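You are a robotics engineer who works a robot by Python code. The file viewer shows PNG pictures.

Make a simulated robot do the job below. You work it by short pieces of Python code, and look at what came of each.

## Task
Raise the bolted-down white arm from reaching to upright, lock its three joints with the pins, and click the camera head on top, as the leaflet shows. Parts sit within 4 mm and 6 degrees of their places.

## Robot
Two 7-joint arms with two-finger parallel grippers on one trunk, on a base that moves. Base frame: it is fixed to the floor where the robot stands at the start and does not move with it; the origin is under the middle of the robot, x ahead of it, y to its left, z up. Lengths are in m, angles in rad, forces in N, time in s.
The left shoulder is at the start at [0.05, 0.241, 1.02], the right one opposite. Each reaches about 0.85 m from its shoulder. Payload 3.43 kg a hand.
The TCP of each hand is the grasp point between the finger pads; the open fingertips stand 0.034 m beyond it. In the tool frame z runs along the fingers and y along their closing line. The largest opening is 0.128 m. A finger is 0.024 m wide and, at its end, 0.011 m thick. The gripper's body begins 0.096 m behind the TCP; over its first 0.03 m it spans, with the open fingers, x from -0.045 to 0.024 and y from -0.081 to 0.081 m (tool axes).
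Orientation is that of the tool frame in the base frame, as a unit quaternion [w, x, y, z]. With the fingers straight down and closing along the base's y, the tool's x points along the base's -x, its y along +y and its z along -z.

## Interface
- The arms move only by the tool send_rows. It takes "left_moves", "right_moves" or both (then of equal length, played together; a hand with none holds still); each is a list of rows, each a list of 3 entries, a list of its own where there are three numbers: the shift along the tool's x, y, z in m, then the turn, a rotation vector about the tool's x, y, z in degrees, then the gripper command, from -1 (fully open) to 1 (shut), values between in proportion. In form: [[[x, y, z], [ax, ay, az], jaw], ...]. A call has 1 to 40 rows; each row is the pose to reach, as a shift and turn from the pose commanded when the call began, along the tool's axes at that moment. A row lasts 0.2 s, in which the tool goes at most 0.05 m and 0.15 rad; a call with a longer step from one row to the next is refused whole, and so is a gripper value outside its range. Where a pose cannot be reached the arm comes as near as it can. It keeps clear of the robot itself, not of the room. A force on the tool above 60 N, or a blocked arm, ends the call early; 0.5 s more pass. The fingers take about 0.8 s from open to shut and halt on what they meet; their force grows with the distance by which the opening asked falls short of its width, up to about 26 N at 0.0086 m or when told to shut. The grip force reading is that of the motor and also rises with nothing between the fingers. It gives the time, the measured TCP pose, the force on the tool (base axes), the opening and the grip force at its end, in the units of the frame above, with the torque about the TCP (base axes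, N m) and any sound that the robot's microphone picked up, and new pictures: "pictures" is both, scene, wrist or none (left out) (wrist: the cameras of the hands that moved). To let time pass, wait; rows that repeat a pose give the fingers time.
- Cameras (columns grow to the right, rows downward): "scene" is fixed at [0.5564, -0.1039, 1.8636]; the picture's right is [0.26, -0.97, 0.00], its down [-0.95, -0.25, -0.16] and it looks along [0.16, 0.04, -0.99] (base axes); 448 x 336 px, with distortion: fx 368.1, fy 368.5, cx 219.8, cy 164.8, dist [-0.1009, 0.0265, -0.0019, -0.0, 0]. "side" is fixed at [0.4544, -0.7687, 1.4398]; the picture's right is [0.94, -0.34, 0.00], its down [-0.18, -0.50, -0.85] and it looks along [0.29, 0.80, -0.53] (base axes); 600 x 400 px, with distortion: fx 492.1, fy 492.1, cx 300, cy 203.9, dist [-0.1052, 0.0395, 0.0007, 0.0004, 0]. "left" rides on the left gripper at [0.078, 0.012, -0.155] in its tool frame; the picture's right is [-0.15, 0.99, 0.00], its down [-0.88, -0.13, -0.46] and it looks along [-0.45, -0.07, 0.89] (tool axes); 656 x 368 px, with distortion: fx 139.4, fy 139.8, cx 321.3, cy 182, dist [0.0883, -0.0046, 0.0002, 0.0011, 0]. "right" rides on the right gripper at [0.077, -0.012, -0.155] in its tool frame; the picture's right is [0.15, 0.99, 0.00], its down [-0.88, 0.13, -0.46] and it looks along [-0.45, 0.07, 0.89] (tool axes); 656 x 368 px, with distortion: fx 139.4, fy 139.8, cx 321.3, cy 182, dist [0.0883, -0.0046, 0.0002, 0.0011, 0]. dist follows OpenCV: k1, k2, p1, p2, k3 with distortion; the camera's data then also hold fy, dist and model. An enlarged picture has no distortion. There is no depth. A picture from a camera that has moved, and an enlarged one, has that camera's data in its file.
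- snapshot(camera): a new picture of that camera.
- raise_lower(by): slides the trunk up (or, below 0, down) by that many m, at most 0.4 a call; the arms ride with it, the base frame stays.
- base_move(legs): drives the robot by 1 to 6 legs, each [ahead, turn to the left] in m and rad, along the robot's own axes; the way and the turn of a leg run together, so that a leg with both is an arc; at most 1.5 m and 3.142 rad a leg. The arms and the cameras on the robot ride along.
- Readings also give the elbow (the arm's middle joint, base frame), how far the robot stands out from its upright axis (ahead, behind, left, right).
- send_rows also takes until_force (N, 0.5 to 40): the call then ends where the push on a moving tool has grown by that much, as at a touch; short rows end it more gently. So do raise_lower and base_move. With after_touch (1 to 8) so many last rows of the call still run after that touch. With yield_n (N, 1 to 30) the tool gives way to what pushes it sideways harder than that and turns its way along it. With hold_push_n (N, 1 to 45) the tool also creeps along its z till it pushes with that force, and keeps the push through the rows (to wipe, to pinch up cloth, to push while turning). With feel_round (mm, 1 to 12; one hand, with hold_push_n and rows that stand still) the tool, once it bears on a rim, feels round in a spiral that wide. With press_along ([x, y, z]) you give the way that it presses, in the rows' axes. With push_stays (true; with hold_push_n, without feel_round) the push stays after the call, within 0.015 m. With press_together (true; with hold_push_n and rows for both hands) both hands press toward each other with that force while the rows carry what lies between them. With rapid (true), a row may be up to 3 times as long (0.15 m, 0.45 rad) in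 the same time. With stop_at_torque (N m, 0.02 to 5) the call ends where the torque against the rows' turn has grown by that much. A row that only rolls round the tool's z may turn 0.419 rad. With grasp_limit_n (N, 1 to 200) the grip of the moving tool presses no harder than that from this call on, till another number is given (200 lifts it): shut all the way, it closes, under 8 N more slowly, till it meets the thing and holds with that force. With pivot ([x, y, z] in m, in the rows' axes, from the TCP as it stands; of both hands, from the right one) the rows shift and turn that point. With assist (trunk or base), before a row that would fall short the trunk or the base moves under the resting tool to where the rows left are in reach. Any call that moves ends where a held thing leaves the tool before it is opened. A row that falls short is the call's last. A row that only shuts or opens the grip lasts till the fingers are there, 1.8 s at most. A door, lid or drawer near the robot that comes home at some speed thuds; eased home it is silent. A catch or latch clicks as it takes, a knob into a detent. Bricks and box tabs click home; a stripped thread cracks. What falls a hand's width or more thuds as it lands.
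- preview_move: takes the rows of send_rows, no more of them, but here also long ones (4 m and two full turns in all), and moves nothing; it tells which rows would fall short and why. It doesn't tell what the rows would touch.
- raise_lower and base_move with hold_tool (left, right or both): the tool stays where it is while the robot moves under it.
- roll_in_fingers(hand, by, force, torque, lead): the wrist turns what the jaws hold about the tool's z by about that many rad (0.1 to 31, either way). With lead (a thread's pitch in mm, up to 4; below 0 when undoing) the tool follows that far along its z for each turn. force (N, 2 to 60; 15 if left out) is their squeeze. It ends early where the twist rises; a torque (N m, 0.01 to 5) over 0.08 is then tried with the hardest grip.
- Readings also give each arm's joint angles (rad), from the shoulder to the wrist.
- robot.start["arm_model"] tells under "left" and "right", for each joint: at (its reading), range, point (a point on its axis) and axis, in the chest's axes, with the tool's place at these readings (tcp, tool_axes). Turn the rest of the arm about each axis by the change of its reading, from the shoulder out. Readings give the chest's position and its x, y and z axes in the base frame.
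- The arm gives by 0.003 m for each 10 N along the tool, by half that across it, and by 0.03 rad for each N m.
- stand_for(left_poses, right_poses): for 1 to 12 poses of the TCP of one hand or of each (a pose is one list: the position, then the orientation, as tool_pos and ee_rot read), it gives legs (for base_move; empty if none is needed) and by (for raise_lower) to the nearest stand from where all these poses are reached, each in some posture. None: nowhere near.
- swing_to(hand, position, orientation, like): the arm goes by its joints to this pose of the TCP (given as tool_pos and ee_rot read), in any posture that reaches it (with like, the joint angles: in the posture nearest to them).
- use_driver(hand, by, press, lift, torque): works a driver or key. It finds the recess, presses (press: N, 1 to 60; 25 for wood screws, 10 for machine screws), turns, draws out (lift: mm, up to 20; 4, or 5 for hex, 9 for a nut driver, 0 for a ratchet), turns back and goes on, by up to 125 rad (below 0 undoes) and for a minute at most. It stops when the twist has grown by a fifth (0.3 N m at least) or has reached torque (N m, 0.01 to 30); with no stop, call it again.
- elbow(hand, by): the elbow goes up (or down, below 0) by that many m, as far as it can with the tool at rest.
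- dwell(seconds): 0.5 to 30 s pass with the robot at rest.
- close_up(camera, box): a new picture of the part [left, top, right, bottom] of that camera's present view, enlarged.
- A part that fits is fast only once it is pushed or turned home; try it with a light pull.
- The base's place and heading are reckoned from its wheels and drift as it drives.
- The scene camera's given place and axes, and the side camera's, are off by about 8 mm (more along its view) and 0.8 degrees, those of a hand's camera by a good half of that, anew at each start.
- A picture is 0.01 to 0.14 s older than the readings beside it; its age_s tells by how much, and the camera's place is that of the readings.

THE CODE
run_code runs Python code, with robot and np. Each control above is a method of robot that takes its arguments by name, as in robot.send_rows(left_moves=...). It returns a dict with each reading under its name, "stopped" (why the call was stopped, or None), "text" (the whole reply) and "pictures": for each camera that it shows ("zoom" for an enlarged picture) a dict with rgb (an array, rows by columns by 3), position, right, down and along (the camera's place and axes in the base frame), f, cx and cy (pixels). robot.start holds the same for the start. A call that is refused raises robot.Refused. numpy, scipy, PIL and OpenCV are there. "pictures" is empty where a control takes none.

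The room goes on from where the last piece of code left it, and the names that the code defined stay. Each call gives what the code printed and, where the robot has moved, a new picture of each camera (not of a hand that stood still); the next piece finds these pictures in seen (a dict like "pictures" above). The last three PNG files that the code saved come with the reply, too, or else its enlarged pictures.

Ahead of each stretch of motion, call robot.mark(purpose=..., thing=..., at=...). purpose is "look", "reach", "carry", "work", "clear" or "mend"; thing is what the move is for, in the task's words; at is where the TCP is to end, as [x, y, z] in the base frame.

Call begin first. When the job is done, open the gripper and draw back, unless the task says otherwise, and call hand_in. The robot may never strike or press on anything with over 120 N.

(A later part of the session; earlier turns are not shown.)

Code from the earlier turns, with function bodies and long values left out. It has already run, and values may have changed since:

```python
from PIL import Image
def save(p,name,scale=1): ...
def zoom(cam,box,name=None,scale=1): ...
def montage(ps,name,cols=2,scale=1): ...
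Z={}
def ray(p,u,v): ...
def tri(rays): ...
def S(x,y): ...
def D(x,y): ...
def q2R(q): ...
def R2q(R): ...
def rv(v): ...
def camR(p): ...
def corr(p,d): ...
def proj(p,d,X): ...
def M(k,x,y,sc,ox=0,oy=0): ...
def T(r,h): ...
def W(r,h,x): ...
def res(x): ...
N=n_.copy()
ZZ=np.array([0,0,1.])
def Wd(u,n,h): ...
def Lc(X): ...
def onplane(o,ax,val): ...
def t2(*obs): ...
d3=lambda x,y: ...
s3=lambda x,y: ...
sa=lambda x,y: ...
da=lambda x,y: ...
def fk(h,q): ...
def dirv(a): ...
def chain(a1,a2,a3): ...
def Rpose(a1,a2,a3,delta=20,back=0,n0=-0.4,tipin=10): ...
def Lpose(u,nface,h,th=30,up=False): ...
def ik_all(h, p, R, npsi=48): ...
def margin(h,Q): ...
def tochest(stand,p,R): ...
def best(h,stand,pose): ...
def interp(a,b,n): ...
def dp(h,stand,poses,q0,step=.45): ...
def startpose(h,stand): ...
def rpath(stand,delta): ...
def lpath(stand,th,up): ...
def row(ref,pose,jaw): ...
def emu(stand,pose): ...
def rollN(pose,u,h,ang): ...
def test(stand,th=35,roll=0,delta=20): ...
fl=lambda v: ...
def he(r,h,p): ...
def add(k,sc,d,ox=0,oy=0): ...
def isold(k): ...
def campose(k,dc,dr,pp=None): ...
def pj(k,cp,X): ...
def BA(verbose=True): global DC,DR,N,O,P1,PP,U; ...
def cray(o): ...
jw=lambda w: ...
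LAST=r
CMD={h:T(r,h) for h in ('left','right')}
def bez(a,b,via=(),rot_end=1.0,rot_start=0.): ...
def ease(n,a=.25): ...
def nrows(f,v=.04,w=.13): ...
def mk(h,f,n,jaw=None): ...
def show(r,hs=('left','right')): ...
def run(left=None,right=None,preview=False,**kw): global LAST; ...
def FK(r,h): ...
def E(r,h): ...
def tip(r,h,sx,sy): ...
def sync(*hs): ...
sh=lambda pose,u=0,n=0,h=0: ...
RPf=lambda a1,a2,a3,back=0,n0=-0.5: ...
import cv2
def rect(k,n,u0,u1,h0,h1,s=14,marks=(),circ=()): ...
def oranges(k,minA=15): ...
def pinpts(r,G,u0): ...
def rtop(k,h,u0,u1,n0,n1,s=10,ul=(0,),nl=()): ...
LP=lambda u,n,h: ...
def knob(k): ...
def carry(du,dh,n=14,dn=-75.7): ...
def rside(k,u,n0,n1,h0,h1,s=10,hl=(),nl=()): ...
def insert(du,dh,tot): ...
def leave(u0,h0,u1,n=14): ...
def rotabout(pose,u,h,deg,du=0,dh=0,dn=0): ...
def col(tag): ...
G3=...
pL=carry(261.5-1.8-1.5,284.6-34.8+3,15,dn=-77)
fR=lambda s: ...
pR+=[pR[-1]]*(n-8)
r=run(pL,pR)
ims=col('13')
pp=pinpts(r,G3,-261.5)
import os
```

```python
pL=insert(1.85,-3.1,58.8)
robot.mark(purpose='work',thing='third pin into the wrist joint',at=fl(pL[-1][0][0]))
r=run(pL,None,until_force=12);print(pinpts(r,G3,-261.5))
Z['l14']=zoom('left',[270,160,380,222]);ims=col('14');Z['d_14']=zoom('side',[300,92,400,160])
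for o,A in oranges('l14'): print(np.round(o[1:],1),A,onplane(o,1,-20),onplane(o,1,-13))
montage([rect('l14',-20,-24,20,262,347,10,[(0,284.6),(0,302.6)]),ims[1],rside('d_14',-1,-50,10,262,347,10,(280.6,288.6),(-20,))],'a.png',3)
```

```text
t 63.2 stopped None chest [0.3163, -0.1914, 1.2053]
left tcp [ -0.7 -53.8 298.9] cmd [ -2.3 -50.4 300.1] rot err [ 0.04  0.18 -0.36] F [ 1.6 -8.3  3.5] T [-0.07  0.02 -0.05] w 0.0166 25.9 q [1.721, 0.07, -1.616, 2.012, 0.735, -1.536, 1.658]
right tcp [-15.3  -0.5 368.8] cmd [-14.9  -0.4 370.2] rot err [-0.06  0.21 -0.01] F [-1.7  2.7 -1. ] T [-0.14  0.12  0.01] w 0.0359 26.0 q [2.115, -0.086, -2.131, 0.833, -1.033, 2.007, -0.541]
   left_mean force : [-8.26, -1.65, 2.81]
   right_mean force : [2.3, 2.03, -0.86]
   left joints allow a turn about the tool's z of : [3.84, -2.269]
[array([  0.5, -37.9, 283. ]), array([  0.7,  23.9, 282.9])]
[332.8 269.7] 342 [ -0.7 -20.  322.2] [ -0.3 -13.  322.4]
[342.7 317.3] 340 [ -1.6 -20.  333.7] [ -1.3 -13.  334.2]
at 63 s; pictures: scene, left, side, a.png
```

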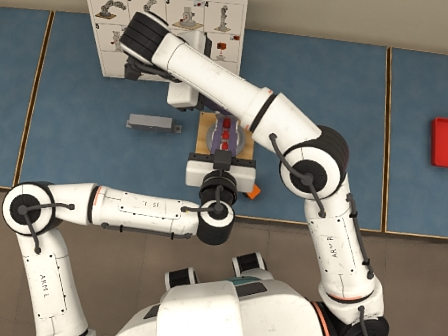

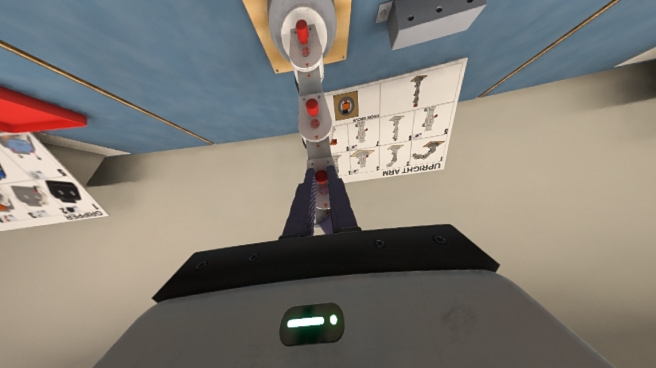

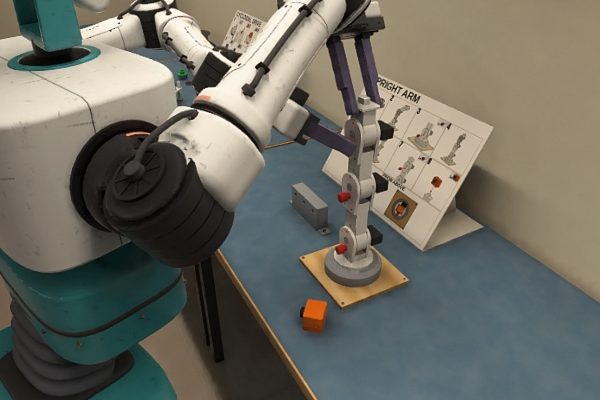

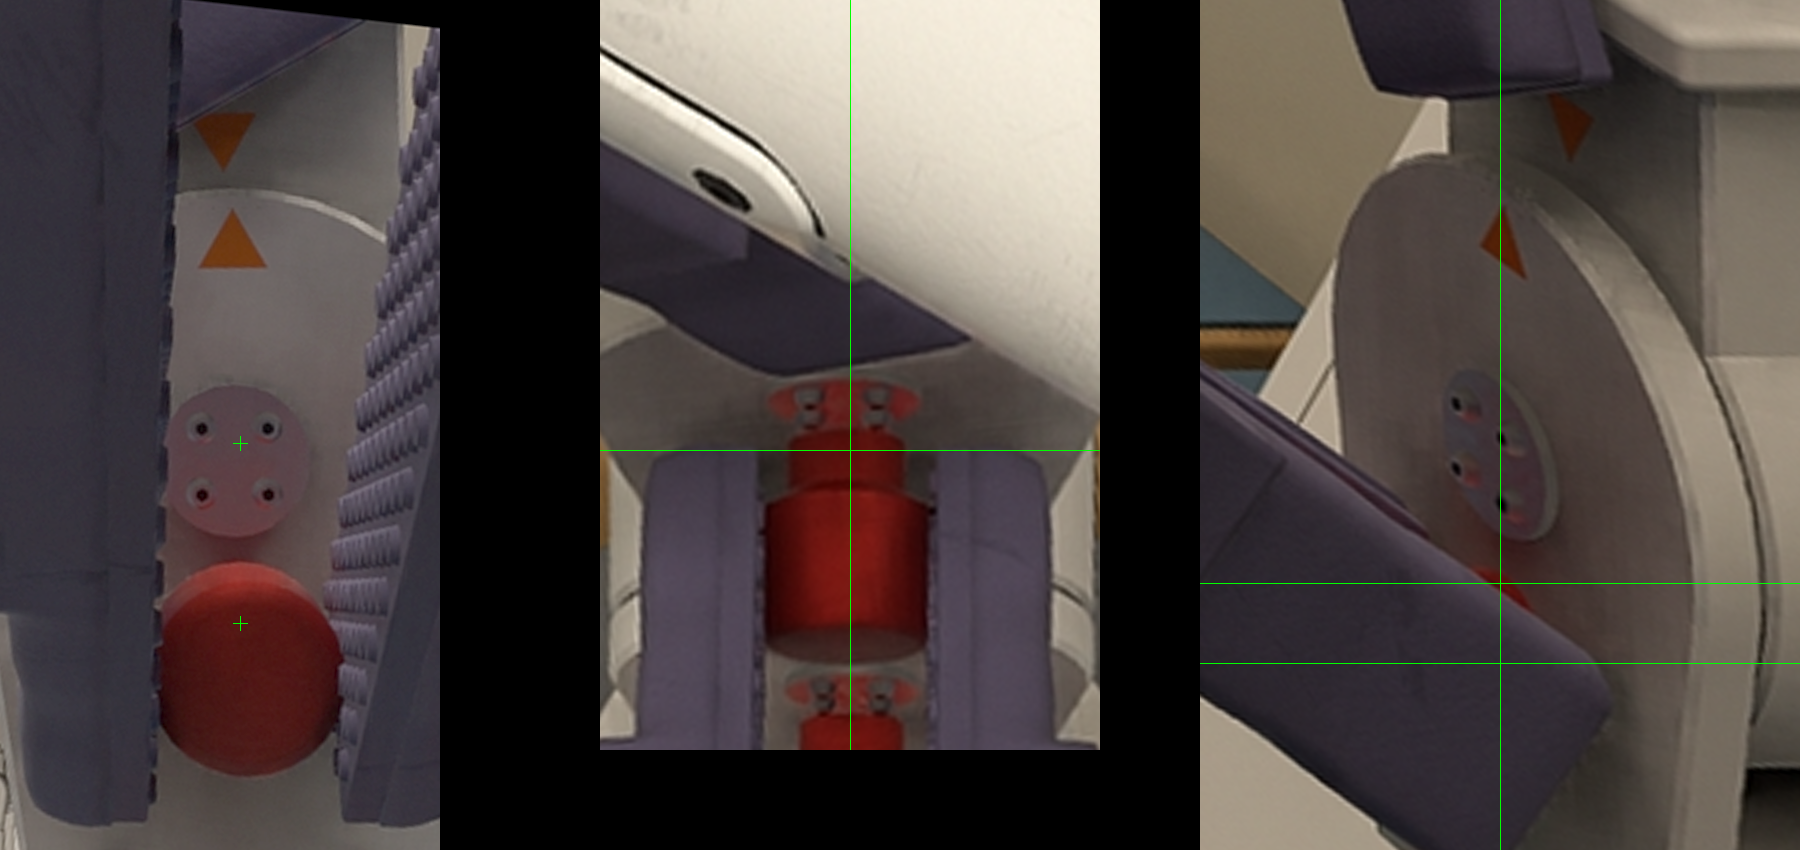

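```python
def Hpose(u,n,hb,yaw,th=50,back=0):
    Ry=rv(ZZ*np.radians(yaw));f=Ry@N;t=np.radians(th);z=f*np.cos(t)-ZZ*np.sin(t);x=-(f*np.sin(t)+ZZ*np.cos(t))
    return Wd(u,n,hb+22)-z*(34-11.5+back)/1000,np.array([x,np.cross(z,x),z]).T
im=rtop('s_head',24.8,48,128,-180,-100,10,(),());a_=np.array(im).astype(int)
m=((a_[...,0]>205)&(a_[...,2]<70)).astype(np.uint8);cs,_=cv2.findContours(m,cv2.RETR_EXTERNAL,cv2.CHAIN_APPROX_NONE);rc=cv2.minAreaRect(max(cs,key=len));print(48+rc[0][0]/10,-100-rc[0][1]/10,rc[1],rc[2])
print('table',t2(S(586,647),D(274,589)),onplane(D(274,589),1,-79),onplane(D(274,573),1,-79))
a=sh(CMD['left'],0,-4.3,0.8);g=Hpose(88.4,-139.1,-10,-41,back=50)
fL=bez(a,g,[sh(a,n=-35)[0],sh(a,5,-55,-10)[0],sh(g,-15,20,110)[0]],rot_start=.12,rot_end=.92)
c=CMD['right'];gR=(Wd(200,-25,350),RPf(0,42,23)[1])
fR=bez(c,gR,[sh(c,10,0,45)[0],Wd(120,0,420)])
n=max(nrows(fL),nrows(fR));print(n)
pL=[(sh(CMD['left'],0,-2,.4),jw(34)),(a,jw(34)),(a,jw(34))]+[(fL(s),jw(34+38*min(1,s*1.6))) for s in ease(n)]
pR=[(c,jw(64))]*3+[(fR(s),jw(64)) for s in ease(n)]
for (p,_),(q,_) in list(zip(pL,pR))[2:]: print(Lc(p[0]+p[1]@[-.012,0,.034]),Lc(p[0]-p[1][:,2]*.236),Lc(p[0]+p[1]@[.078,.012,-.155]),'|',Lc(q[0]+q[1][:,2]*.034))
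ex=[Hpose(88.4,-139.1,-10,-41),Hpose(88.4,-139.1,40,-41),Hpose(50,-105,220,-20),Hpose(15,-70,380,-5),Hpose(-2,0,385,0),Hpose(-2,0,345,0)]
run(pL+[(e,1) for e in ex],pR+[pR[-1]]*len(ex),preview=True)
```

```text
88.55103149414063 -139.61759033203126 (442.6324157714844, 344.2235412597656) 41.633541107177734
table (array([ 85.2, -79.2,  -8.8]), np.float64(0.0)) [ 84.9 -79.   -9.2] [ 84.4 -79.   -2.7]
15
[ -2.3 -20.  291.2] [  -2.3 -248.1  436.2] [ -14.3 -226.4  325.9] | [  1.9  -0.4 340.7]
[ -2.3 -21.6 291.2] [  -2.3 -249.7  436.2] [ -14.3 -228.1  325.9] | [  1.9  -0.4 342. ]
[ -2.3 -26.5 291. ] [  -2.3 -254.5  436.1] [ -14.3 -232.9  325.7] | [  2.2  -0.4 345.8]
[ -1.9 -34.1 290.1] [  -1.9 -262.1  435.1] [ -13.9 -240.5  324.8] | [  4.6  -0.4 351.6]
[  1.5 -44.5 286. ] [ -11.2 -268.9  436. ] [ -22.8 -249.   325.3] | [ 11.1  -0.5 358.4]
[  6.6 -55.7 278. ] [ -22.  -274.2  434.4] [ -33.2 -256.5  323.3] | [ 21.9  -0.9 364.1]
[ 13.1 -67.1 265.6] [ -30.8 -278.3  428.3] [ -41.9 -262.8  316.9] | [ 35.9  -1.5 367.8]
[ 21.  -78.9 248.3] [ -37.6 -281.5  417.4] [ -48.7 -268.2  305.6] | [ 52.6  -2.6 369.5]
[ 30.  -91.2 226. ] [ -42.4 -283.8  401.2] [ -53.8 -272.7  289.3] | [ 71.3  -4.2 369. ]
[  39.9 -103.8  198.8] [ -45.4 -285.3  380. ] [ -57.1 -276.4  267.9] | [ 91.5  -6.5 366.1]
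[  50.4 -116.6  167. ] [ -46.9 -285.7  354.1] [ -59.2 -279.   241.9] | [112.4  -9.5 360.8]
[  60.8 -129.2  131.5] [ -47.3 -284.9  324.2] [ -60.3 -280.3  211.9] | [133.5 -13.4 352.7]
[  69.9 -140.2   96.1] [ -47.3 -282.6  293.7] [ -61.1 -279.9  181.5] | [152.6 -17.8 342.7]
[  75.  -146.7   70.1] [ -44.9 -284.7  269.2] [ -59.  -282.6  157. ] | [165.8 -21.6 334. ]
[  77.5 -149.9   54.4] [ -42.4 -287.8  253.5] [ -56.5 -285.7  141.4] | [173.5 -24.1 328. ]
[  78.2 -150.8   49.2] [ -41.7 -288.8  248.3] [ -55.8 -286.7  136.1] | [176. -25. 326.]
every row is in reach
at 63 s; pictures: scene, side
```

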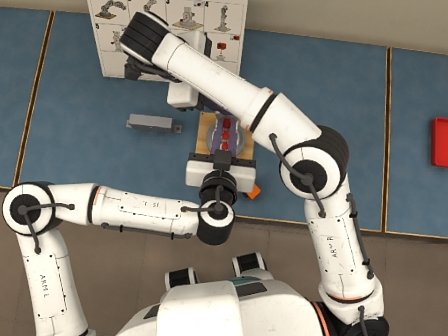

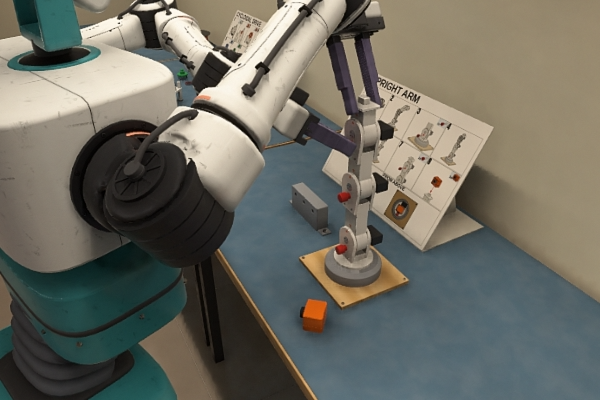

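```python
robot.mark(purpose='reach',thing='camera head (left hand); right hand lets go of the white arm',at=fl(g[0]))
r=run(pL,pR);R15=r
Z['l15']=zoom('left',[262,135,392,210]);Z['s_15h']=zoom('scene',[205,160,280,216]);Z['d_15']=zoom('side',[300,80,440,280])
ims=col('15');montage(ims,'a.png',3)
t_,R_=E(r,'left');print([Lc(tip(r,'left',-1,s)) for s in (-1,1)])
montage([Z['l15'],rtop('s_15h',50,28,128,-200,-100,6,(),()),Z['d_15']],'b.png',3)
```

```text
t 67.2 stopped None chest [0.3156, -0.1922, 1.2037]
left tcp [  58.7 -173.6   66.4] cmd [  57.8 -174.3   67.5] rot err [ 0.19  0.41 -0.07] F [-0.7  0.  -0.7] T [ 0.01 -0.    0.03] w 0.0722 0.0 q [1.361, 0.159, -1.995, 2.07, 0.459, -0.972, 1.274]
right tcp [201.1 -23.8 348.9] cmd [200. -25. 350.] rot err [ 0.23 -0.36  0.02] F [0.4 0.  0. ] T [ 0.    0.   -0.02] w 0.0641 0.2 q [2.248, 1.506, -1.937, 1.862, -0.853, 1.33, -0.859]
   left joints allow a turn about the tool's z of : [1.92, -2.967]
   right joints allow a turn about the tool's z of : [3.84, -2.094]
[array([ 106.6, -175.4,   48.9]), array([  51.4, -127.3,   49.3])]
at 67 s; pictures: scene, right, left, side, a.png, b.png
```

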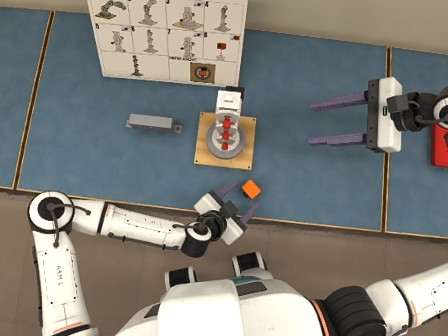

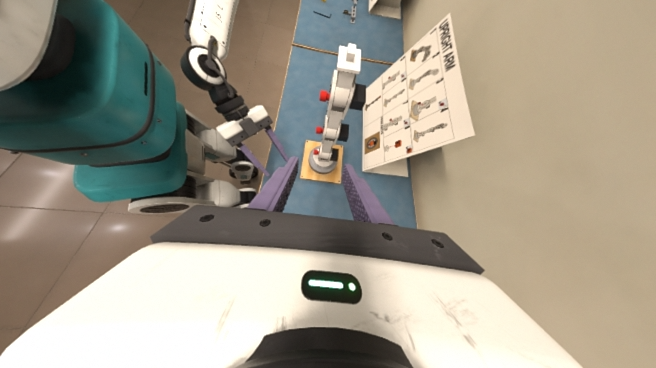

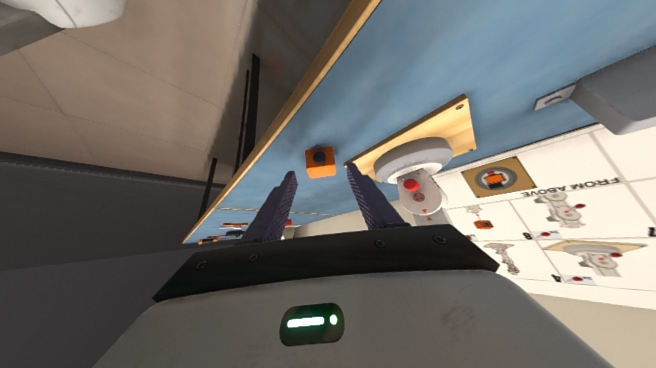

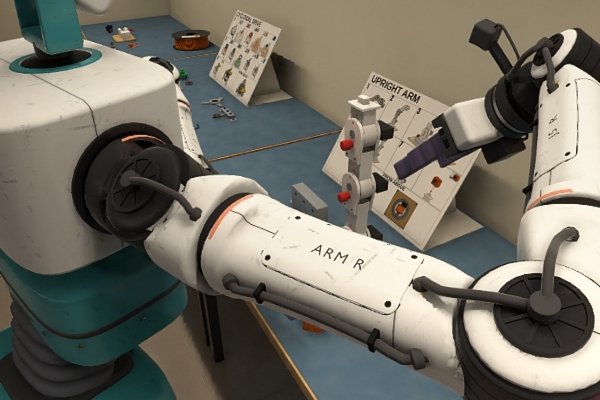

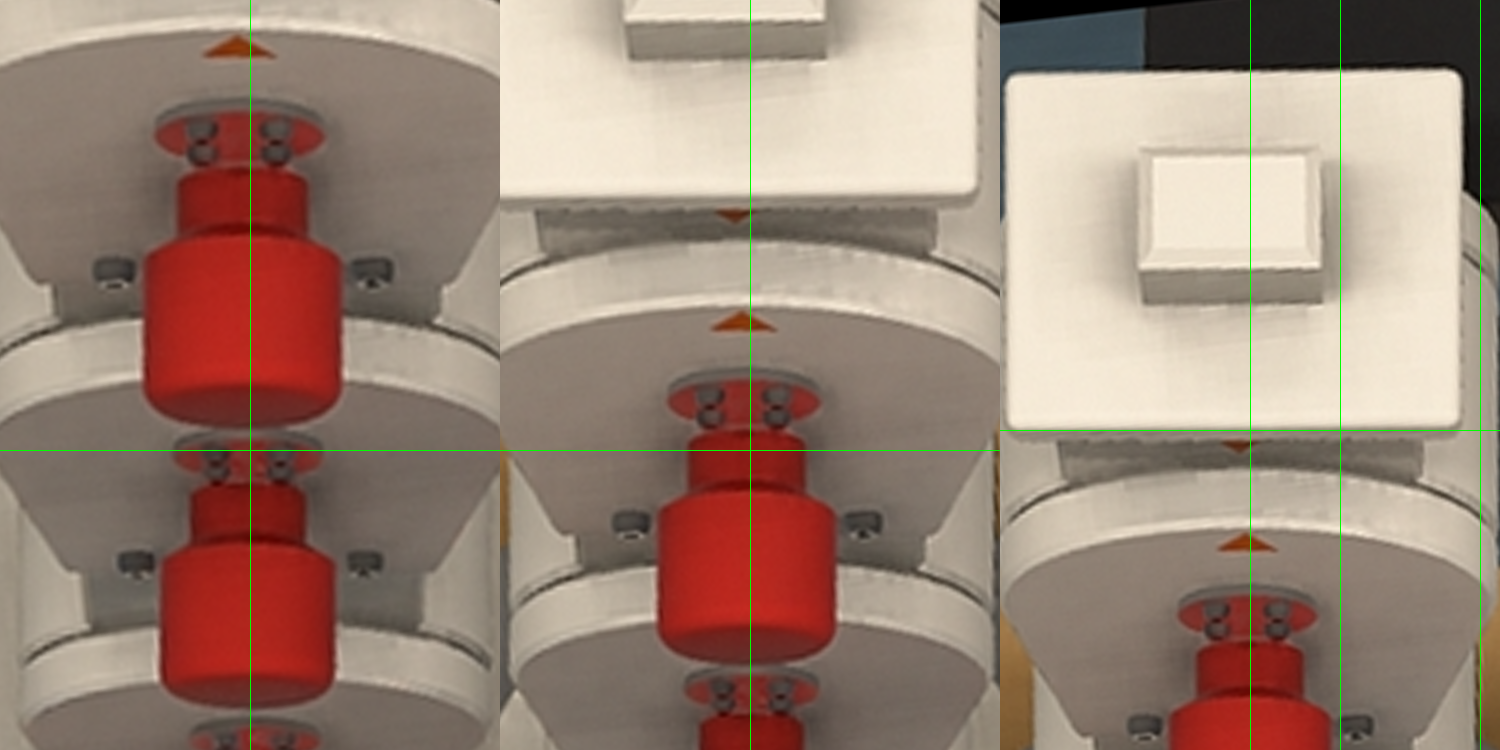

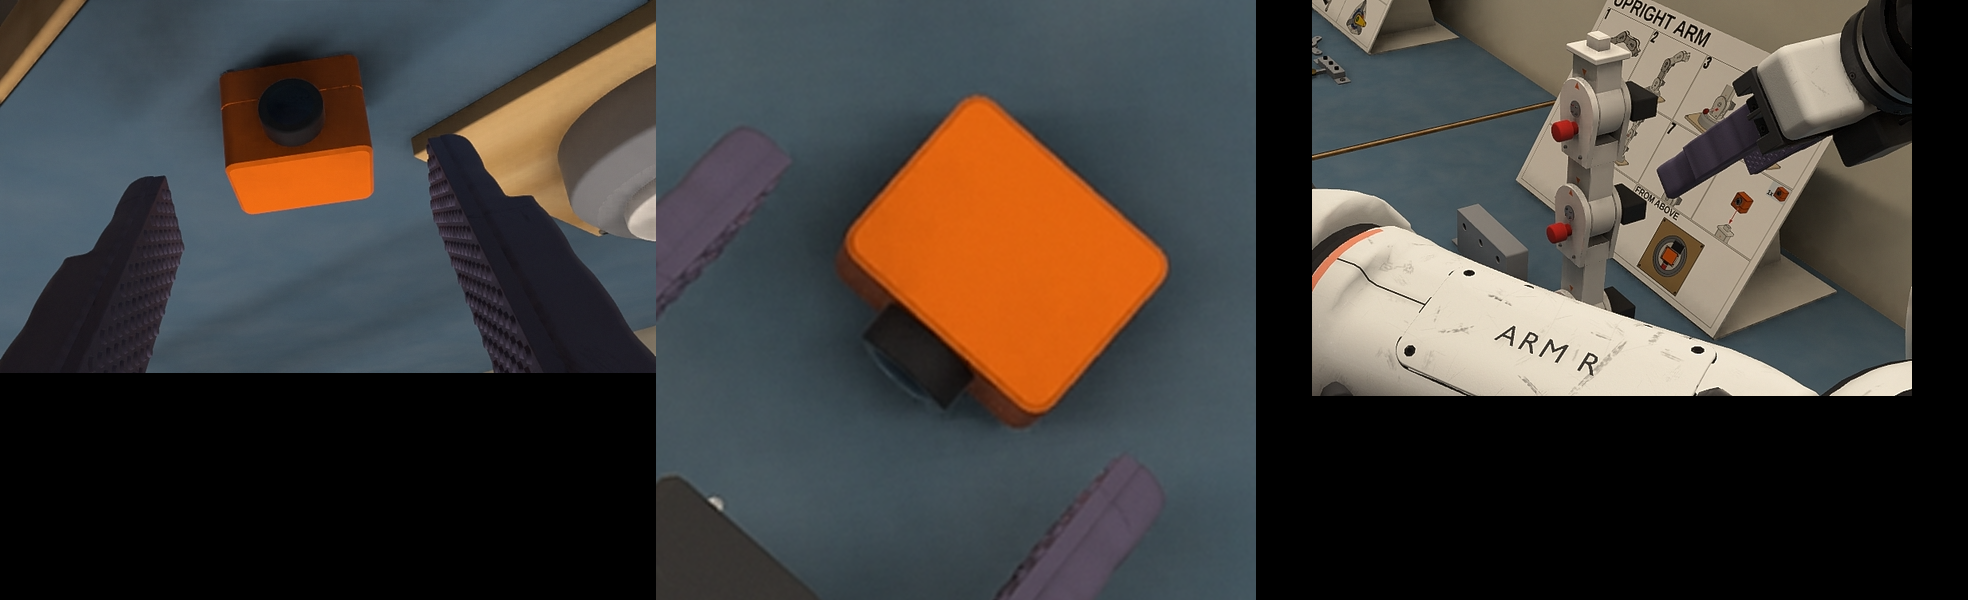

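```python
g=Hpose(88.4,-139.4,-8.3,-41.3)
pL=mk('left',bez(CMD['left'],g),6,jw(60))+[(g,1)]*3
robot.mark(purpose='reach',thing='camera head',at=fl(g[0]))
r=run(pL);R16=r;G4=E(r,'left')
Z['l16']=zoom('left',[262,135,392,210]);Z['s_16h']=zoom('scene',[205,160,280,216]);Z['r16']=zoom('right',[215,140,325,205])
print([Lc(tip(r,'left',1,s)) for s in (-1,1)])
montage([Z['l16'],rtop('s_16h',24.8,38,138,-190,-90,6,(88.5,),(-139.6,)),Z['r16']],'b.png',3)
```

```text
t 69.5 stopped None chest [0.3167, -0.1912, 1.2051]
left tcp [  79.  -148.7   31.5] cmd [  78.9 -150.3   30.9] rot err [ 0.33  0.35 -0.13] F [ 0.   0.1 -0.9] T [-0.01 -0.02 -0.02] w 0.0453 26.0 q [1.297, 0.073, -2.028, 1.883, 0.433, -0.881, 1.253]
right tcp [201.1 -23.8 348.9] cmd [200. -25. 350.] rot err [ 0.21 -0.43  0.21] F [-0.2  0.4  0.4] T [0.   0.02 0.03] w 0.0641 0.1 q [2.244, 1.506, -1.941, 1.864, -0.857, 1.326, -0.86]
   left_mean force : [0.16, -0.35, 0.27]
   right_mean force : [0.08, 0.17, 0.11]
   left joints allow a turn about the tool's z of : [1.571, -2.967]
[array([ 104.5, -155.9,   -1.9]), array([  69.8, -125.2,   -1.5])]
at 70 s; pictures: scene, left, side, b.png
```

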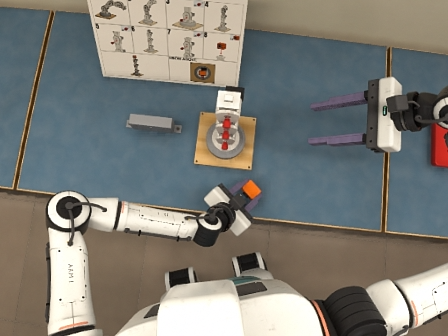

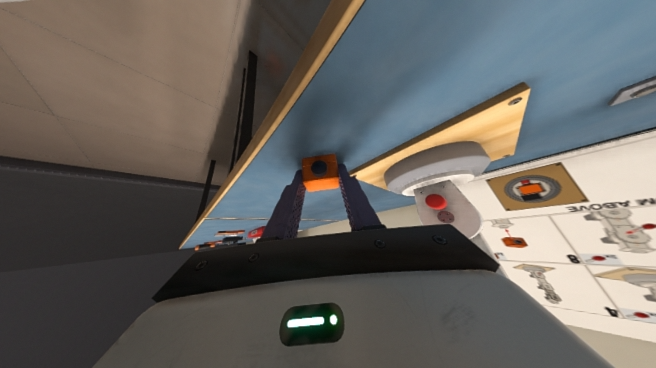

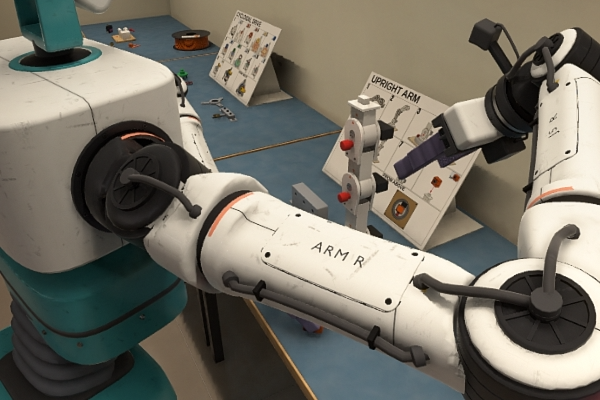

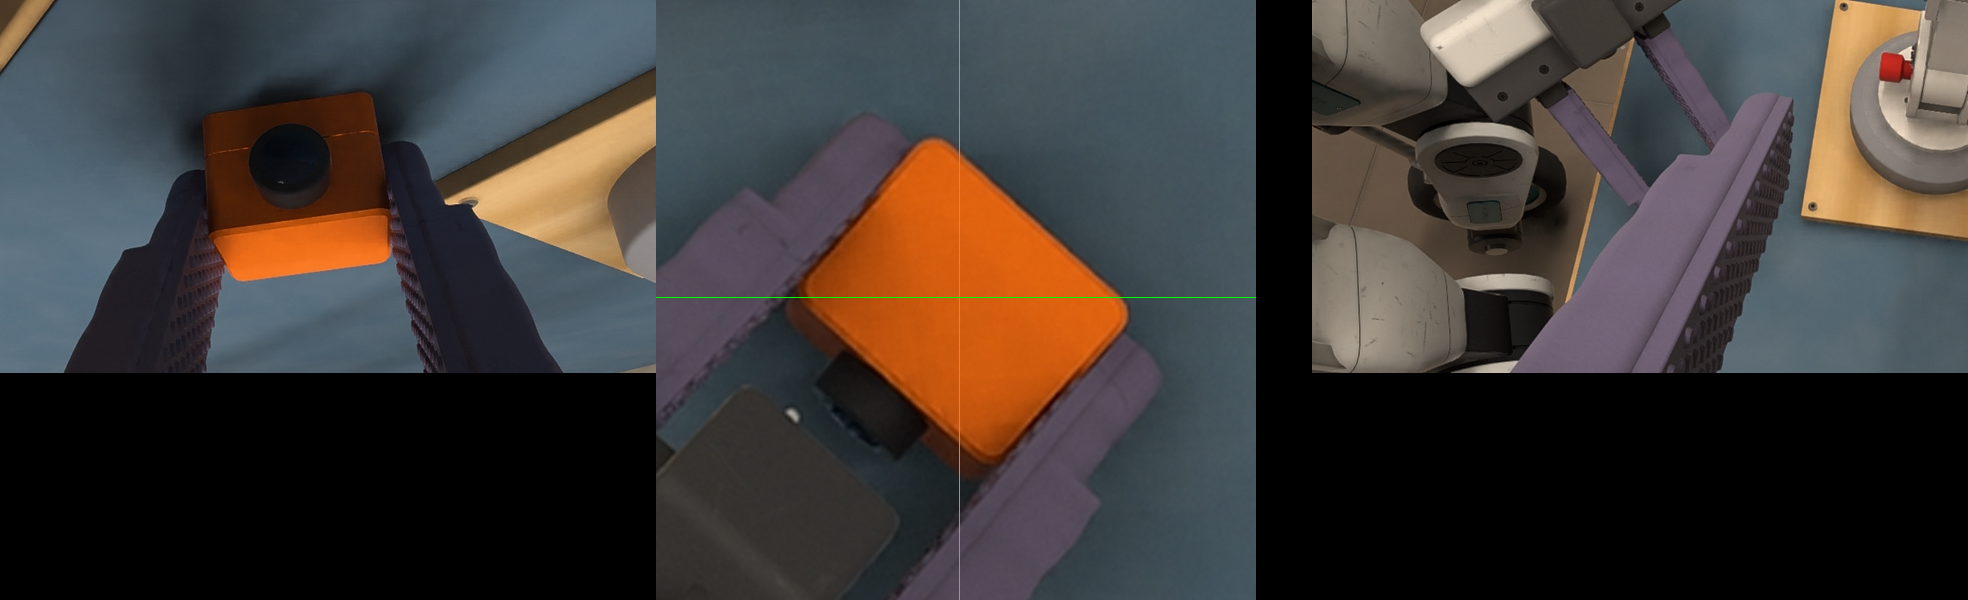

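```python
g=rollN(Hpose(-2.5,0,377,0),-2.5,377,-0.8)
off=g[0]-Wd(-2.5,0,377)
fL=bez(CMD['left'],g,[sh(CMD['left'],h=150)[0],Wd(20,-115,395)+off,Wd(-2.5,-55,402)+off],rot_start=.05,rot_end=.8)
n=nrows(fL)+1;pL=mk('left',fL,n)
HB=G4[1].T@(Wd(89,-139.8,-8.8)-G4[0])
print(n,[Lc(p[0]+p[1]@HB) for p,j in pL])
A=robot.preview_move(left_moves=[row(CMD['left'],p,j) for p,j in pL]);print(A['text'])
ok=all((x[1]<-68) or (x[2]>300 and x[1]<-48) or x[2]>372 for x in [Lc(p[0]+p[1]@HB) for p in map(fL,np.linspace(0,1,100))]);print(ok)
if ok and 'every row' in A['text']:
    robot.mark(purpose='carry',thing='camera head to the top of the white arm',at=fl(g[0]))
    r=run(pL);R17=r;t_,R_=E(r,'left');hb=Lc(t_+R_@HB);print(hb)
    Z['l17']=zoom('left',[262,118,382,196]);Z['s_17']=zoom('scene',[192,68,267,124]);Z['d_17']=zoom('side',[315,60,415,126]);Z['r17']=zoom('right',[295,5,405,90])
    montage([rect('l17',-18,-35,35,335,415,8,[(-1.7,354),(hb[0],hb[2])]),rtop('s_17',hb[2]+33.6,-35,35,-45,35,8,(-1.7,),(0,)),rside('d_17',21,-35,35,335,415,8,(354,),(-18,18)),rside('r17',21,-35,35,335,415,8,(354,),(-18,18))],'a.png',2)
```

```text
25 [array([  88.8, -140.4,   -6.7]), array([  88.7, -140.4,    1.1]), array([  88.3, -140.3,   14.6]), array([  87.1, -139.7,   34.1]), array([  84.7, -138.4,   60.1]), array([  80.7, -136.4,   92.7]), array([  75.3, -133.2,  129.9]), array([  68.9, -129.2,  166.6]), array([  62. , -124.4,  202. ]), array([  54.7, -118.7,  235.3]), array([  47.2, -112.1,  266. ]), array([  39.8, -104.7,  293.6]), array([ 32.7, -96.6, 317.7]), array([ 25.9, -87.6, 338.2]), array([ 19.6, -78. , 354.8]), array([ 13.9, -67.8, 367.6]), array([  8.9, -57. , 376.5]), array([  4.6, -45.8, 381.9]), array([  1.8, -34.4, 384. ]), array([  0.1, -24.1, 383.5]), array([ -0.9, -15.6, 381.7]),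 array([ -1.3,  -9. , 379.5]), array([ -1.5,  -4.3, 377.7]), array([ -1.5,  -1.5, 376.4]), array([ -1.5,  -0.5, 376. ])]
every row is in reach
True
t 74.8 stopped None chest [0.3168, -0.1913, 1.2056]
left tcp [ -0.  -14.4 415.4] cmd [ -3.  -14.5 416.2] rot err [ 0.32  0.27 -0.45] F [-0.4  0.9 -1.4] T [-0.02  0.02 -0.02] w 0.0453 26.4 q [1.96, 0.019, -1.4, 1.548, 1.302, -1.497, 1.222]
right tcp [201.1 -23.7 348.8] cmd [200. -25. 350.] rot err [ 0.21 -0.43  0.21] F [-0.4  0.3 -0.7] T [-0.02 -0.01  0.  ] w 0.0641 0.0 q [2.244, 1.508, -1.941, 1.864, -0.857, 1.325, -0.86]
   left joints allow a turn about the tool's z of : [4.189, -2.094]
[  0.8  -0.6 375. ]
at 75 s; pictures: scene, left, side, a.png
```

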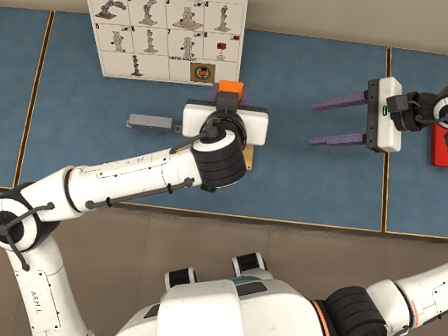

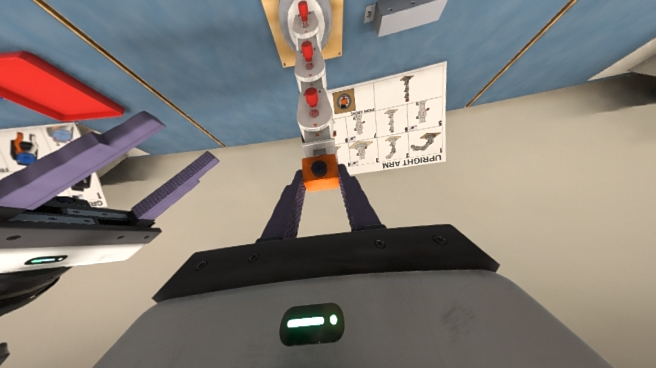

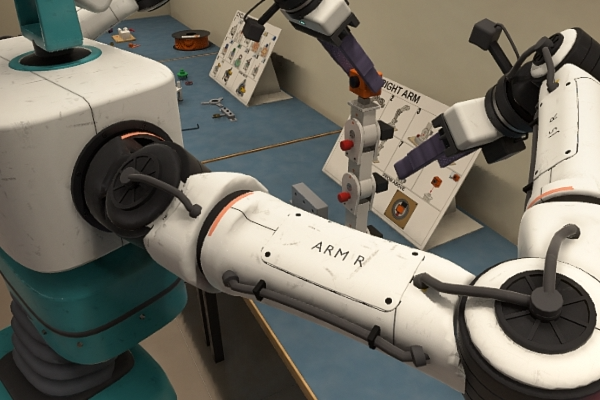

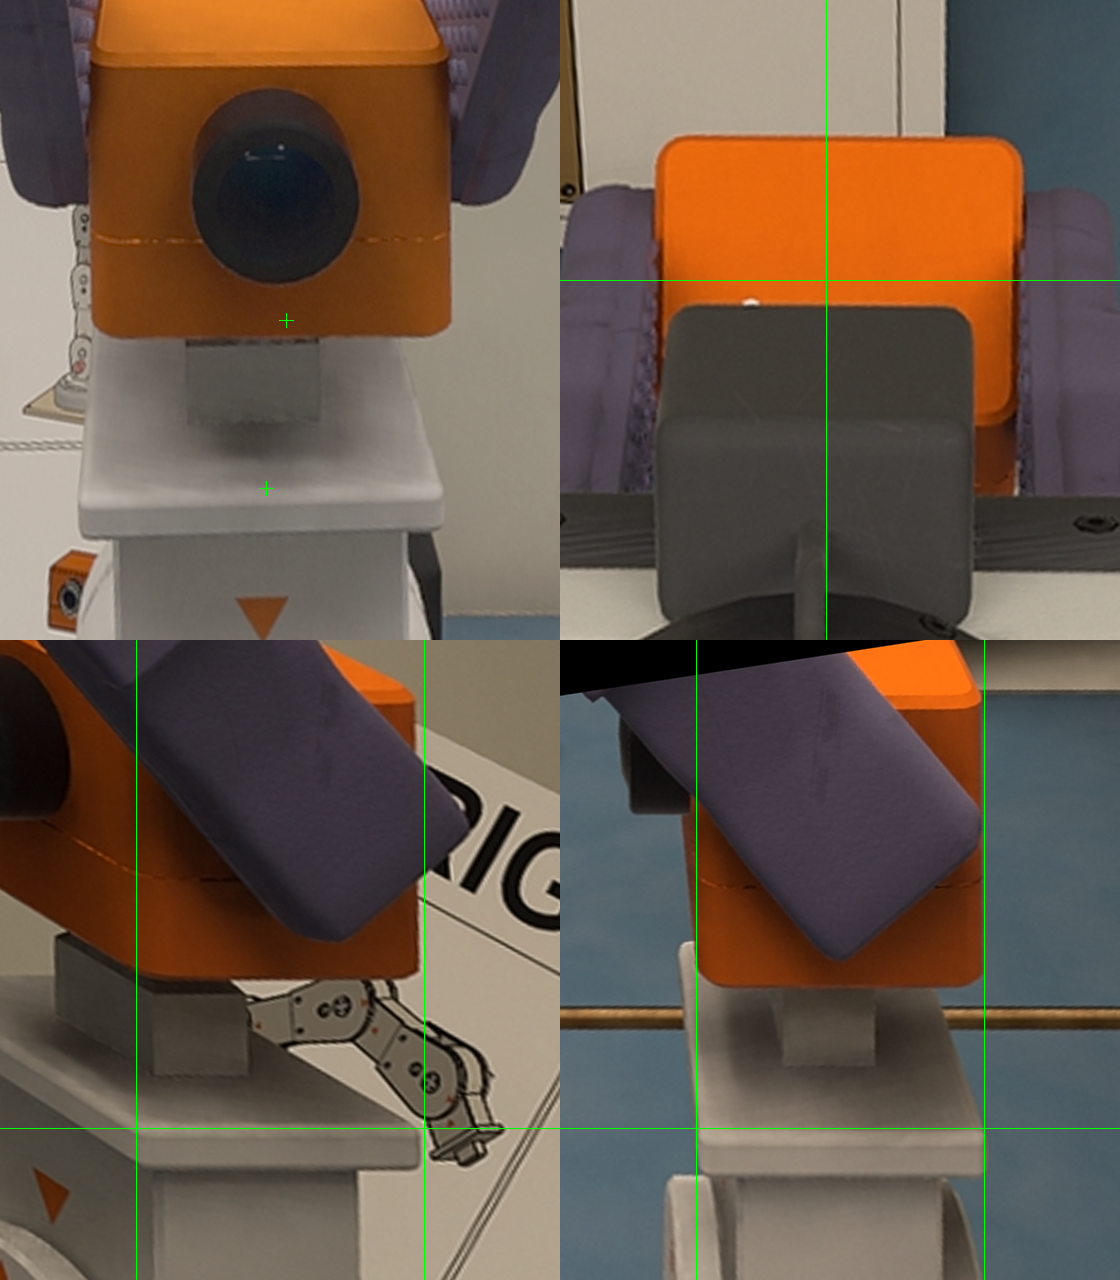

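```python
hs=[1,2.5,4.3,6,7.5,9,10.5,12,13.5,15,16.5,18,19.5,21,22.3,23.5,24.5,25.5,26.3,26.3,26.3]
pL=[(sh(CMD['left'],-1.4*min(1,(i+1)/2),0,-h),1) for i,h in enumerate(hs)]
robot.mark(purpose='work',thing='camera head: click onto the stud',at=fl(sh(CMD['left'],-1.4,0,-19.5)[0]))
r=run(pL,None,until_force=18)
def headview(tag):
    t_,R_=E(LAST,'left');hb=Lc(t_+R_@HB);print(hb)
    Z['l'+tag]=zoom('left',[262,118,382,196]);Z['s_'+tag]=zoom('scene',[192,68,267,124]);Z['d_'+tag]=zoom('side',[315,60,415,126]);Z['r'+tag]=zoom('right',[295,5,405,90])
    montage([rect('l'+tag,-18,-35,35,320,400,8,[(0,354)]),rtop('s_'+tag,388,-35,35,-45,35,8,(0,),(0,)),rside('d_'+tag,21,-35,35,320,400,8,(),(-18,18)),rside('r'+tag,21,-35,35,320,400,8,(),(-18,18))],'a.png',2)
headview('18')
```

```text
t 79.2 stopped None chest [0.3159, -0.1913, 1.2063]
left tcp [ -4.  -16.2 396.1] cmd [ -4.4 -14.5 389.9] rot err [ 1.01 -0.22 -0.25] F [-0.5  0.9 12.2] T [ 0.16 -0.08  0.02] w 0.0453 25.5 q [1.936, 0.038, -1.436, 1.599, 1.267, -1.463, 1.269]
right tcp [200.2 -23.7 348.9] cmd [200. -25. 350.] rot err [ 0.21 -0.43  0.21] F [0.5 0.3 0.7] T [ 0.01 -0.03 -0.01] w 0.0641 0.0 q [2.244, 1.508, -1.941, 1.864, -0.857, 1.325, -0.86]
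   left_mean force : [1.0, 0.47, 12.16]
   right_mean force : [-0.31, -0.08, -0.34]
   left joints allow a turn about the tool's z of : [4.189, -2.094]
   heard : snap
[ -2.   -1.2 356.6]
at 79 s; pictures: scene, left, side, a.png
```

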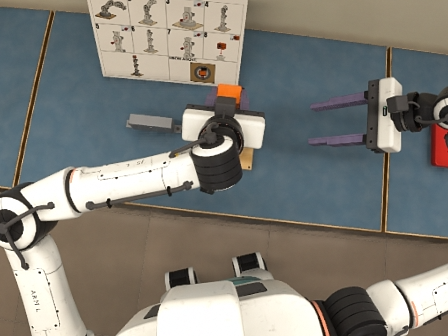

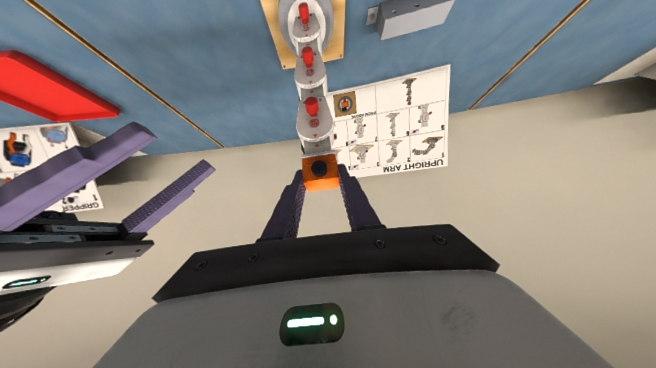

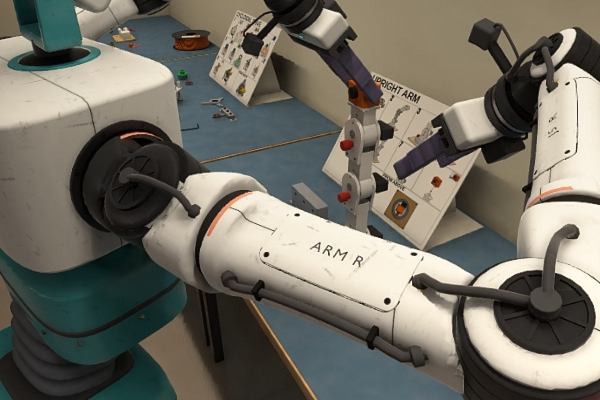

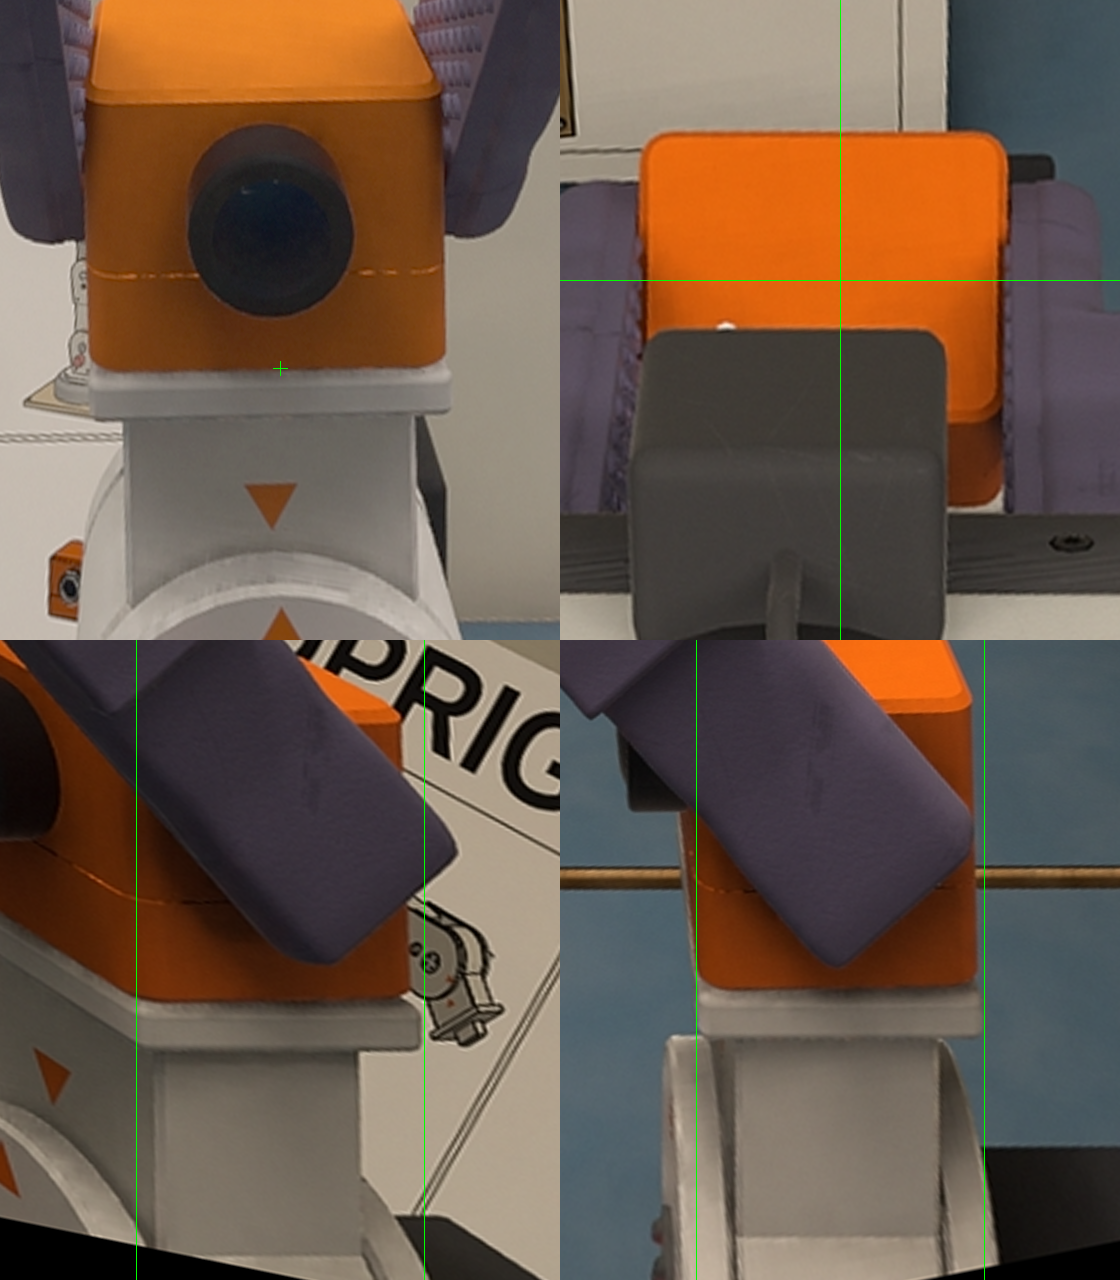

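```python
pL=[(sh(CMD['left'],.6*min(1,(i+1)/3),0,h),1) for i,h in enumerate([3,6,8,9,9,9])]
robot.mark(purpose='work',thing='camera head: light pull to check the click',at=fl(pL[-1][0][0]))
r=run(pL);headview('19')
```

```text
t 80.5 stopped None chest [0.3167, -0.1922, 1.2059]
left tcp [ -3.1 -15.3 396.5] cmd [ -3.8 -14.5 398.9] rot err [ 0.06  0.15 -0.39] F [ 0.2 -0.5 -2.4] T [-0.02  0.    0.  ] w 0.0453 26.0 q [1.939, 0.03, -1.431, 1.581, 1.283, -1.471, 1.253]
right tcp [200.2 -22.8 349.4] cmd [200. -25. 350.] rot err [ 0.21 -0.43  0.21] F [-0.3  0.3  0.1] T [-0.01  0.01  0.01] w 0.0641 0.1 q [2.244, 1.506, -1.941, 1.864, -0.857, 1.326, -0.86]
   left_mean force : [-0.14, -0.04, -2.42]
   right_mean force : [0.17, 0.22, -0.06]
   left joints allow a turn about the tool's z of : [4.189, -2.094]
[ -0.8  -1.1 356.7]
at 81 s; pictures: scene, side, a.png
```

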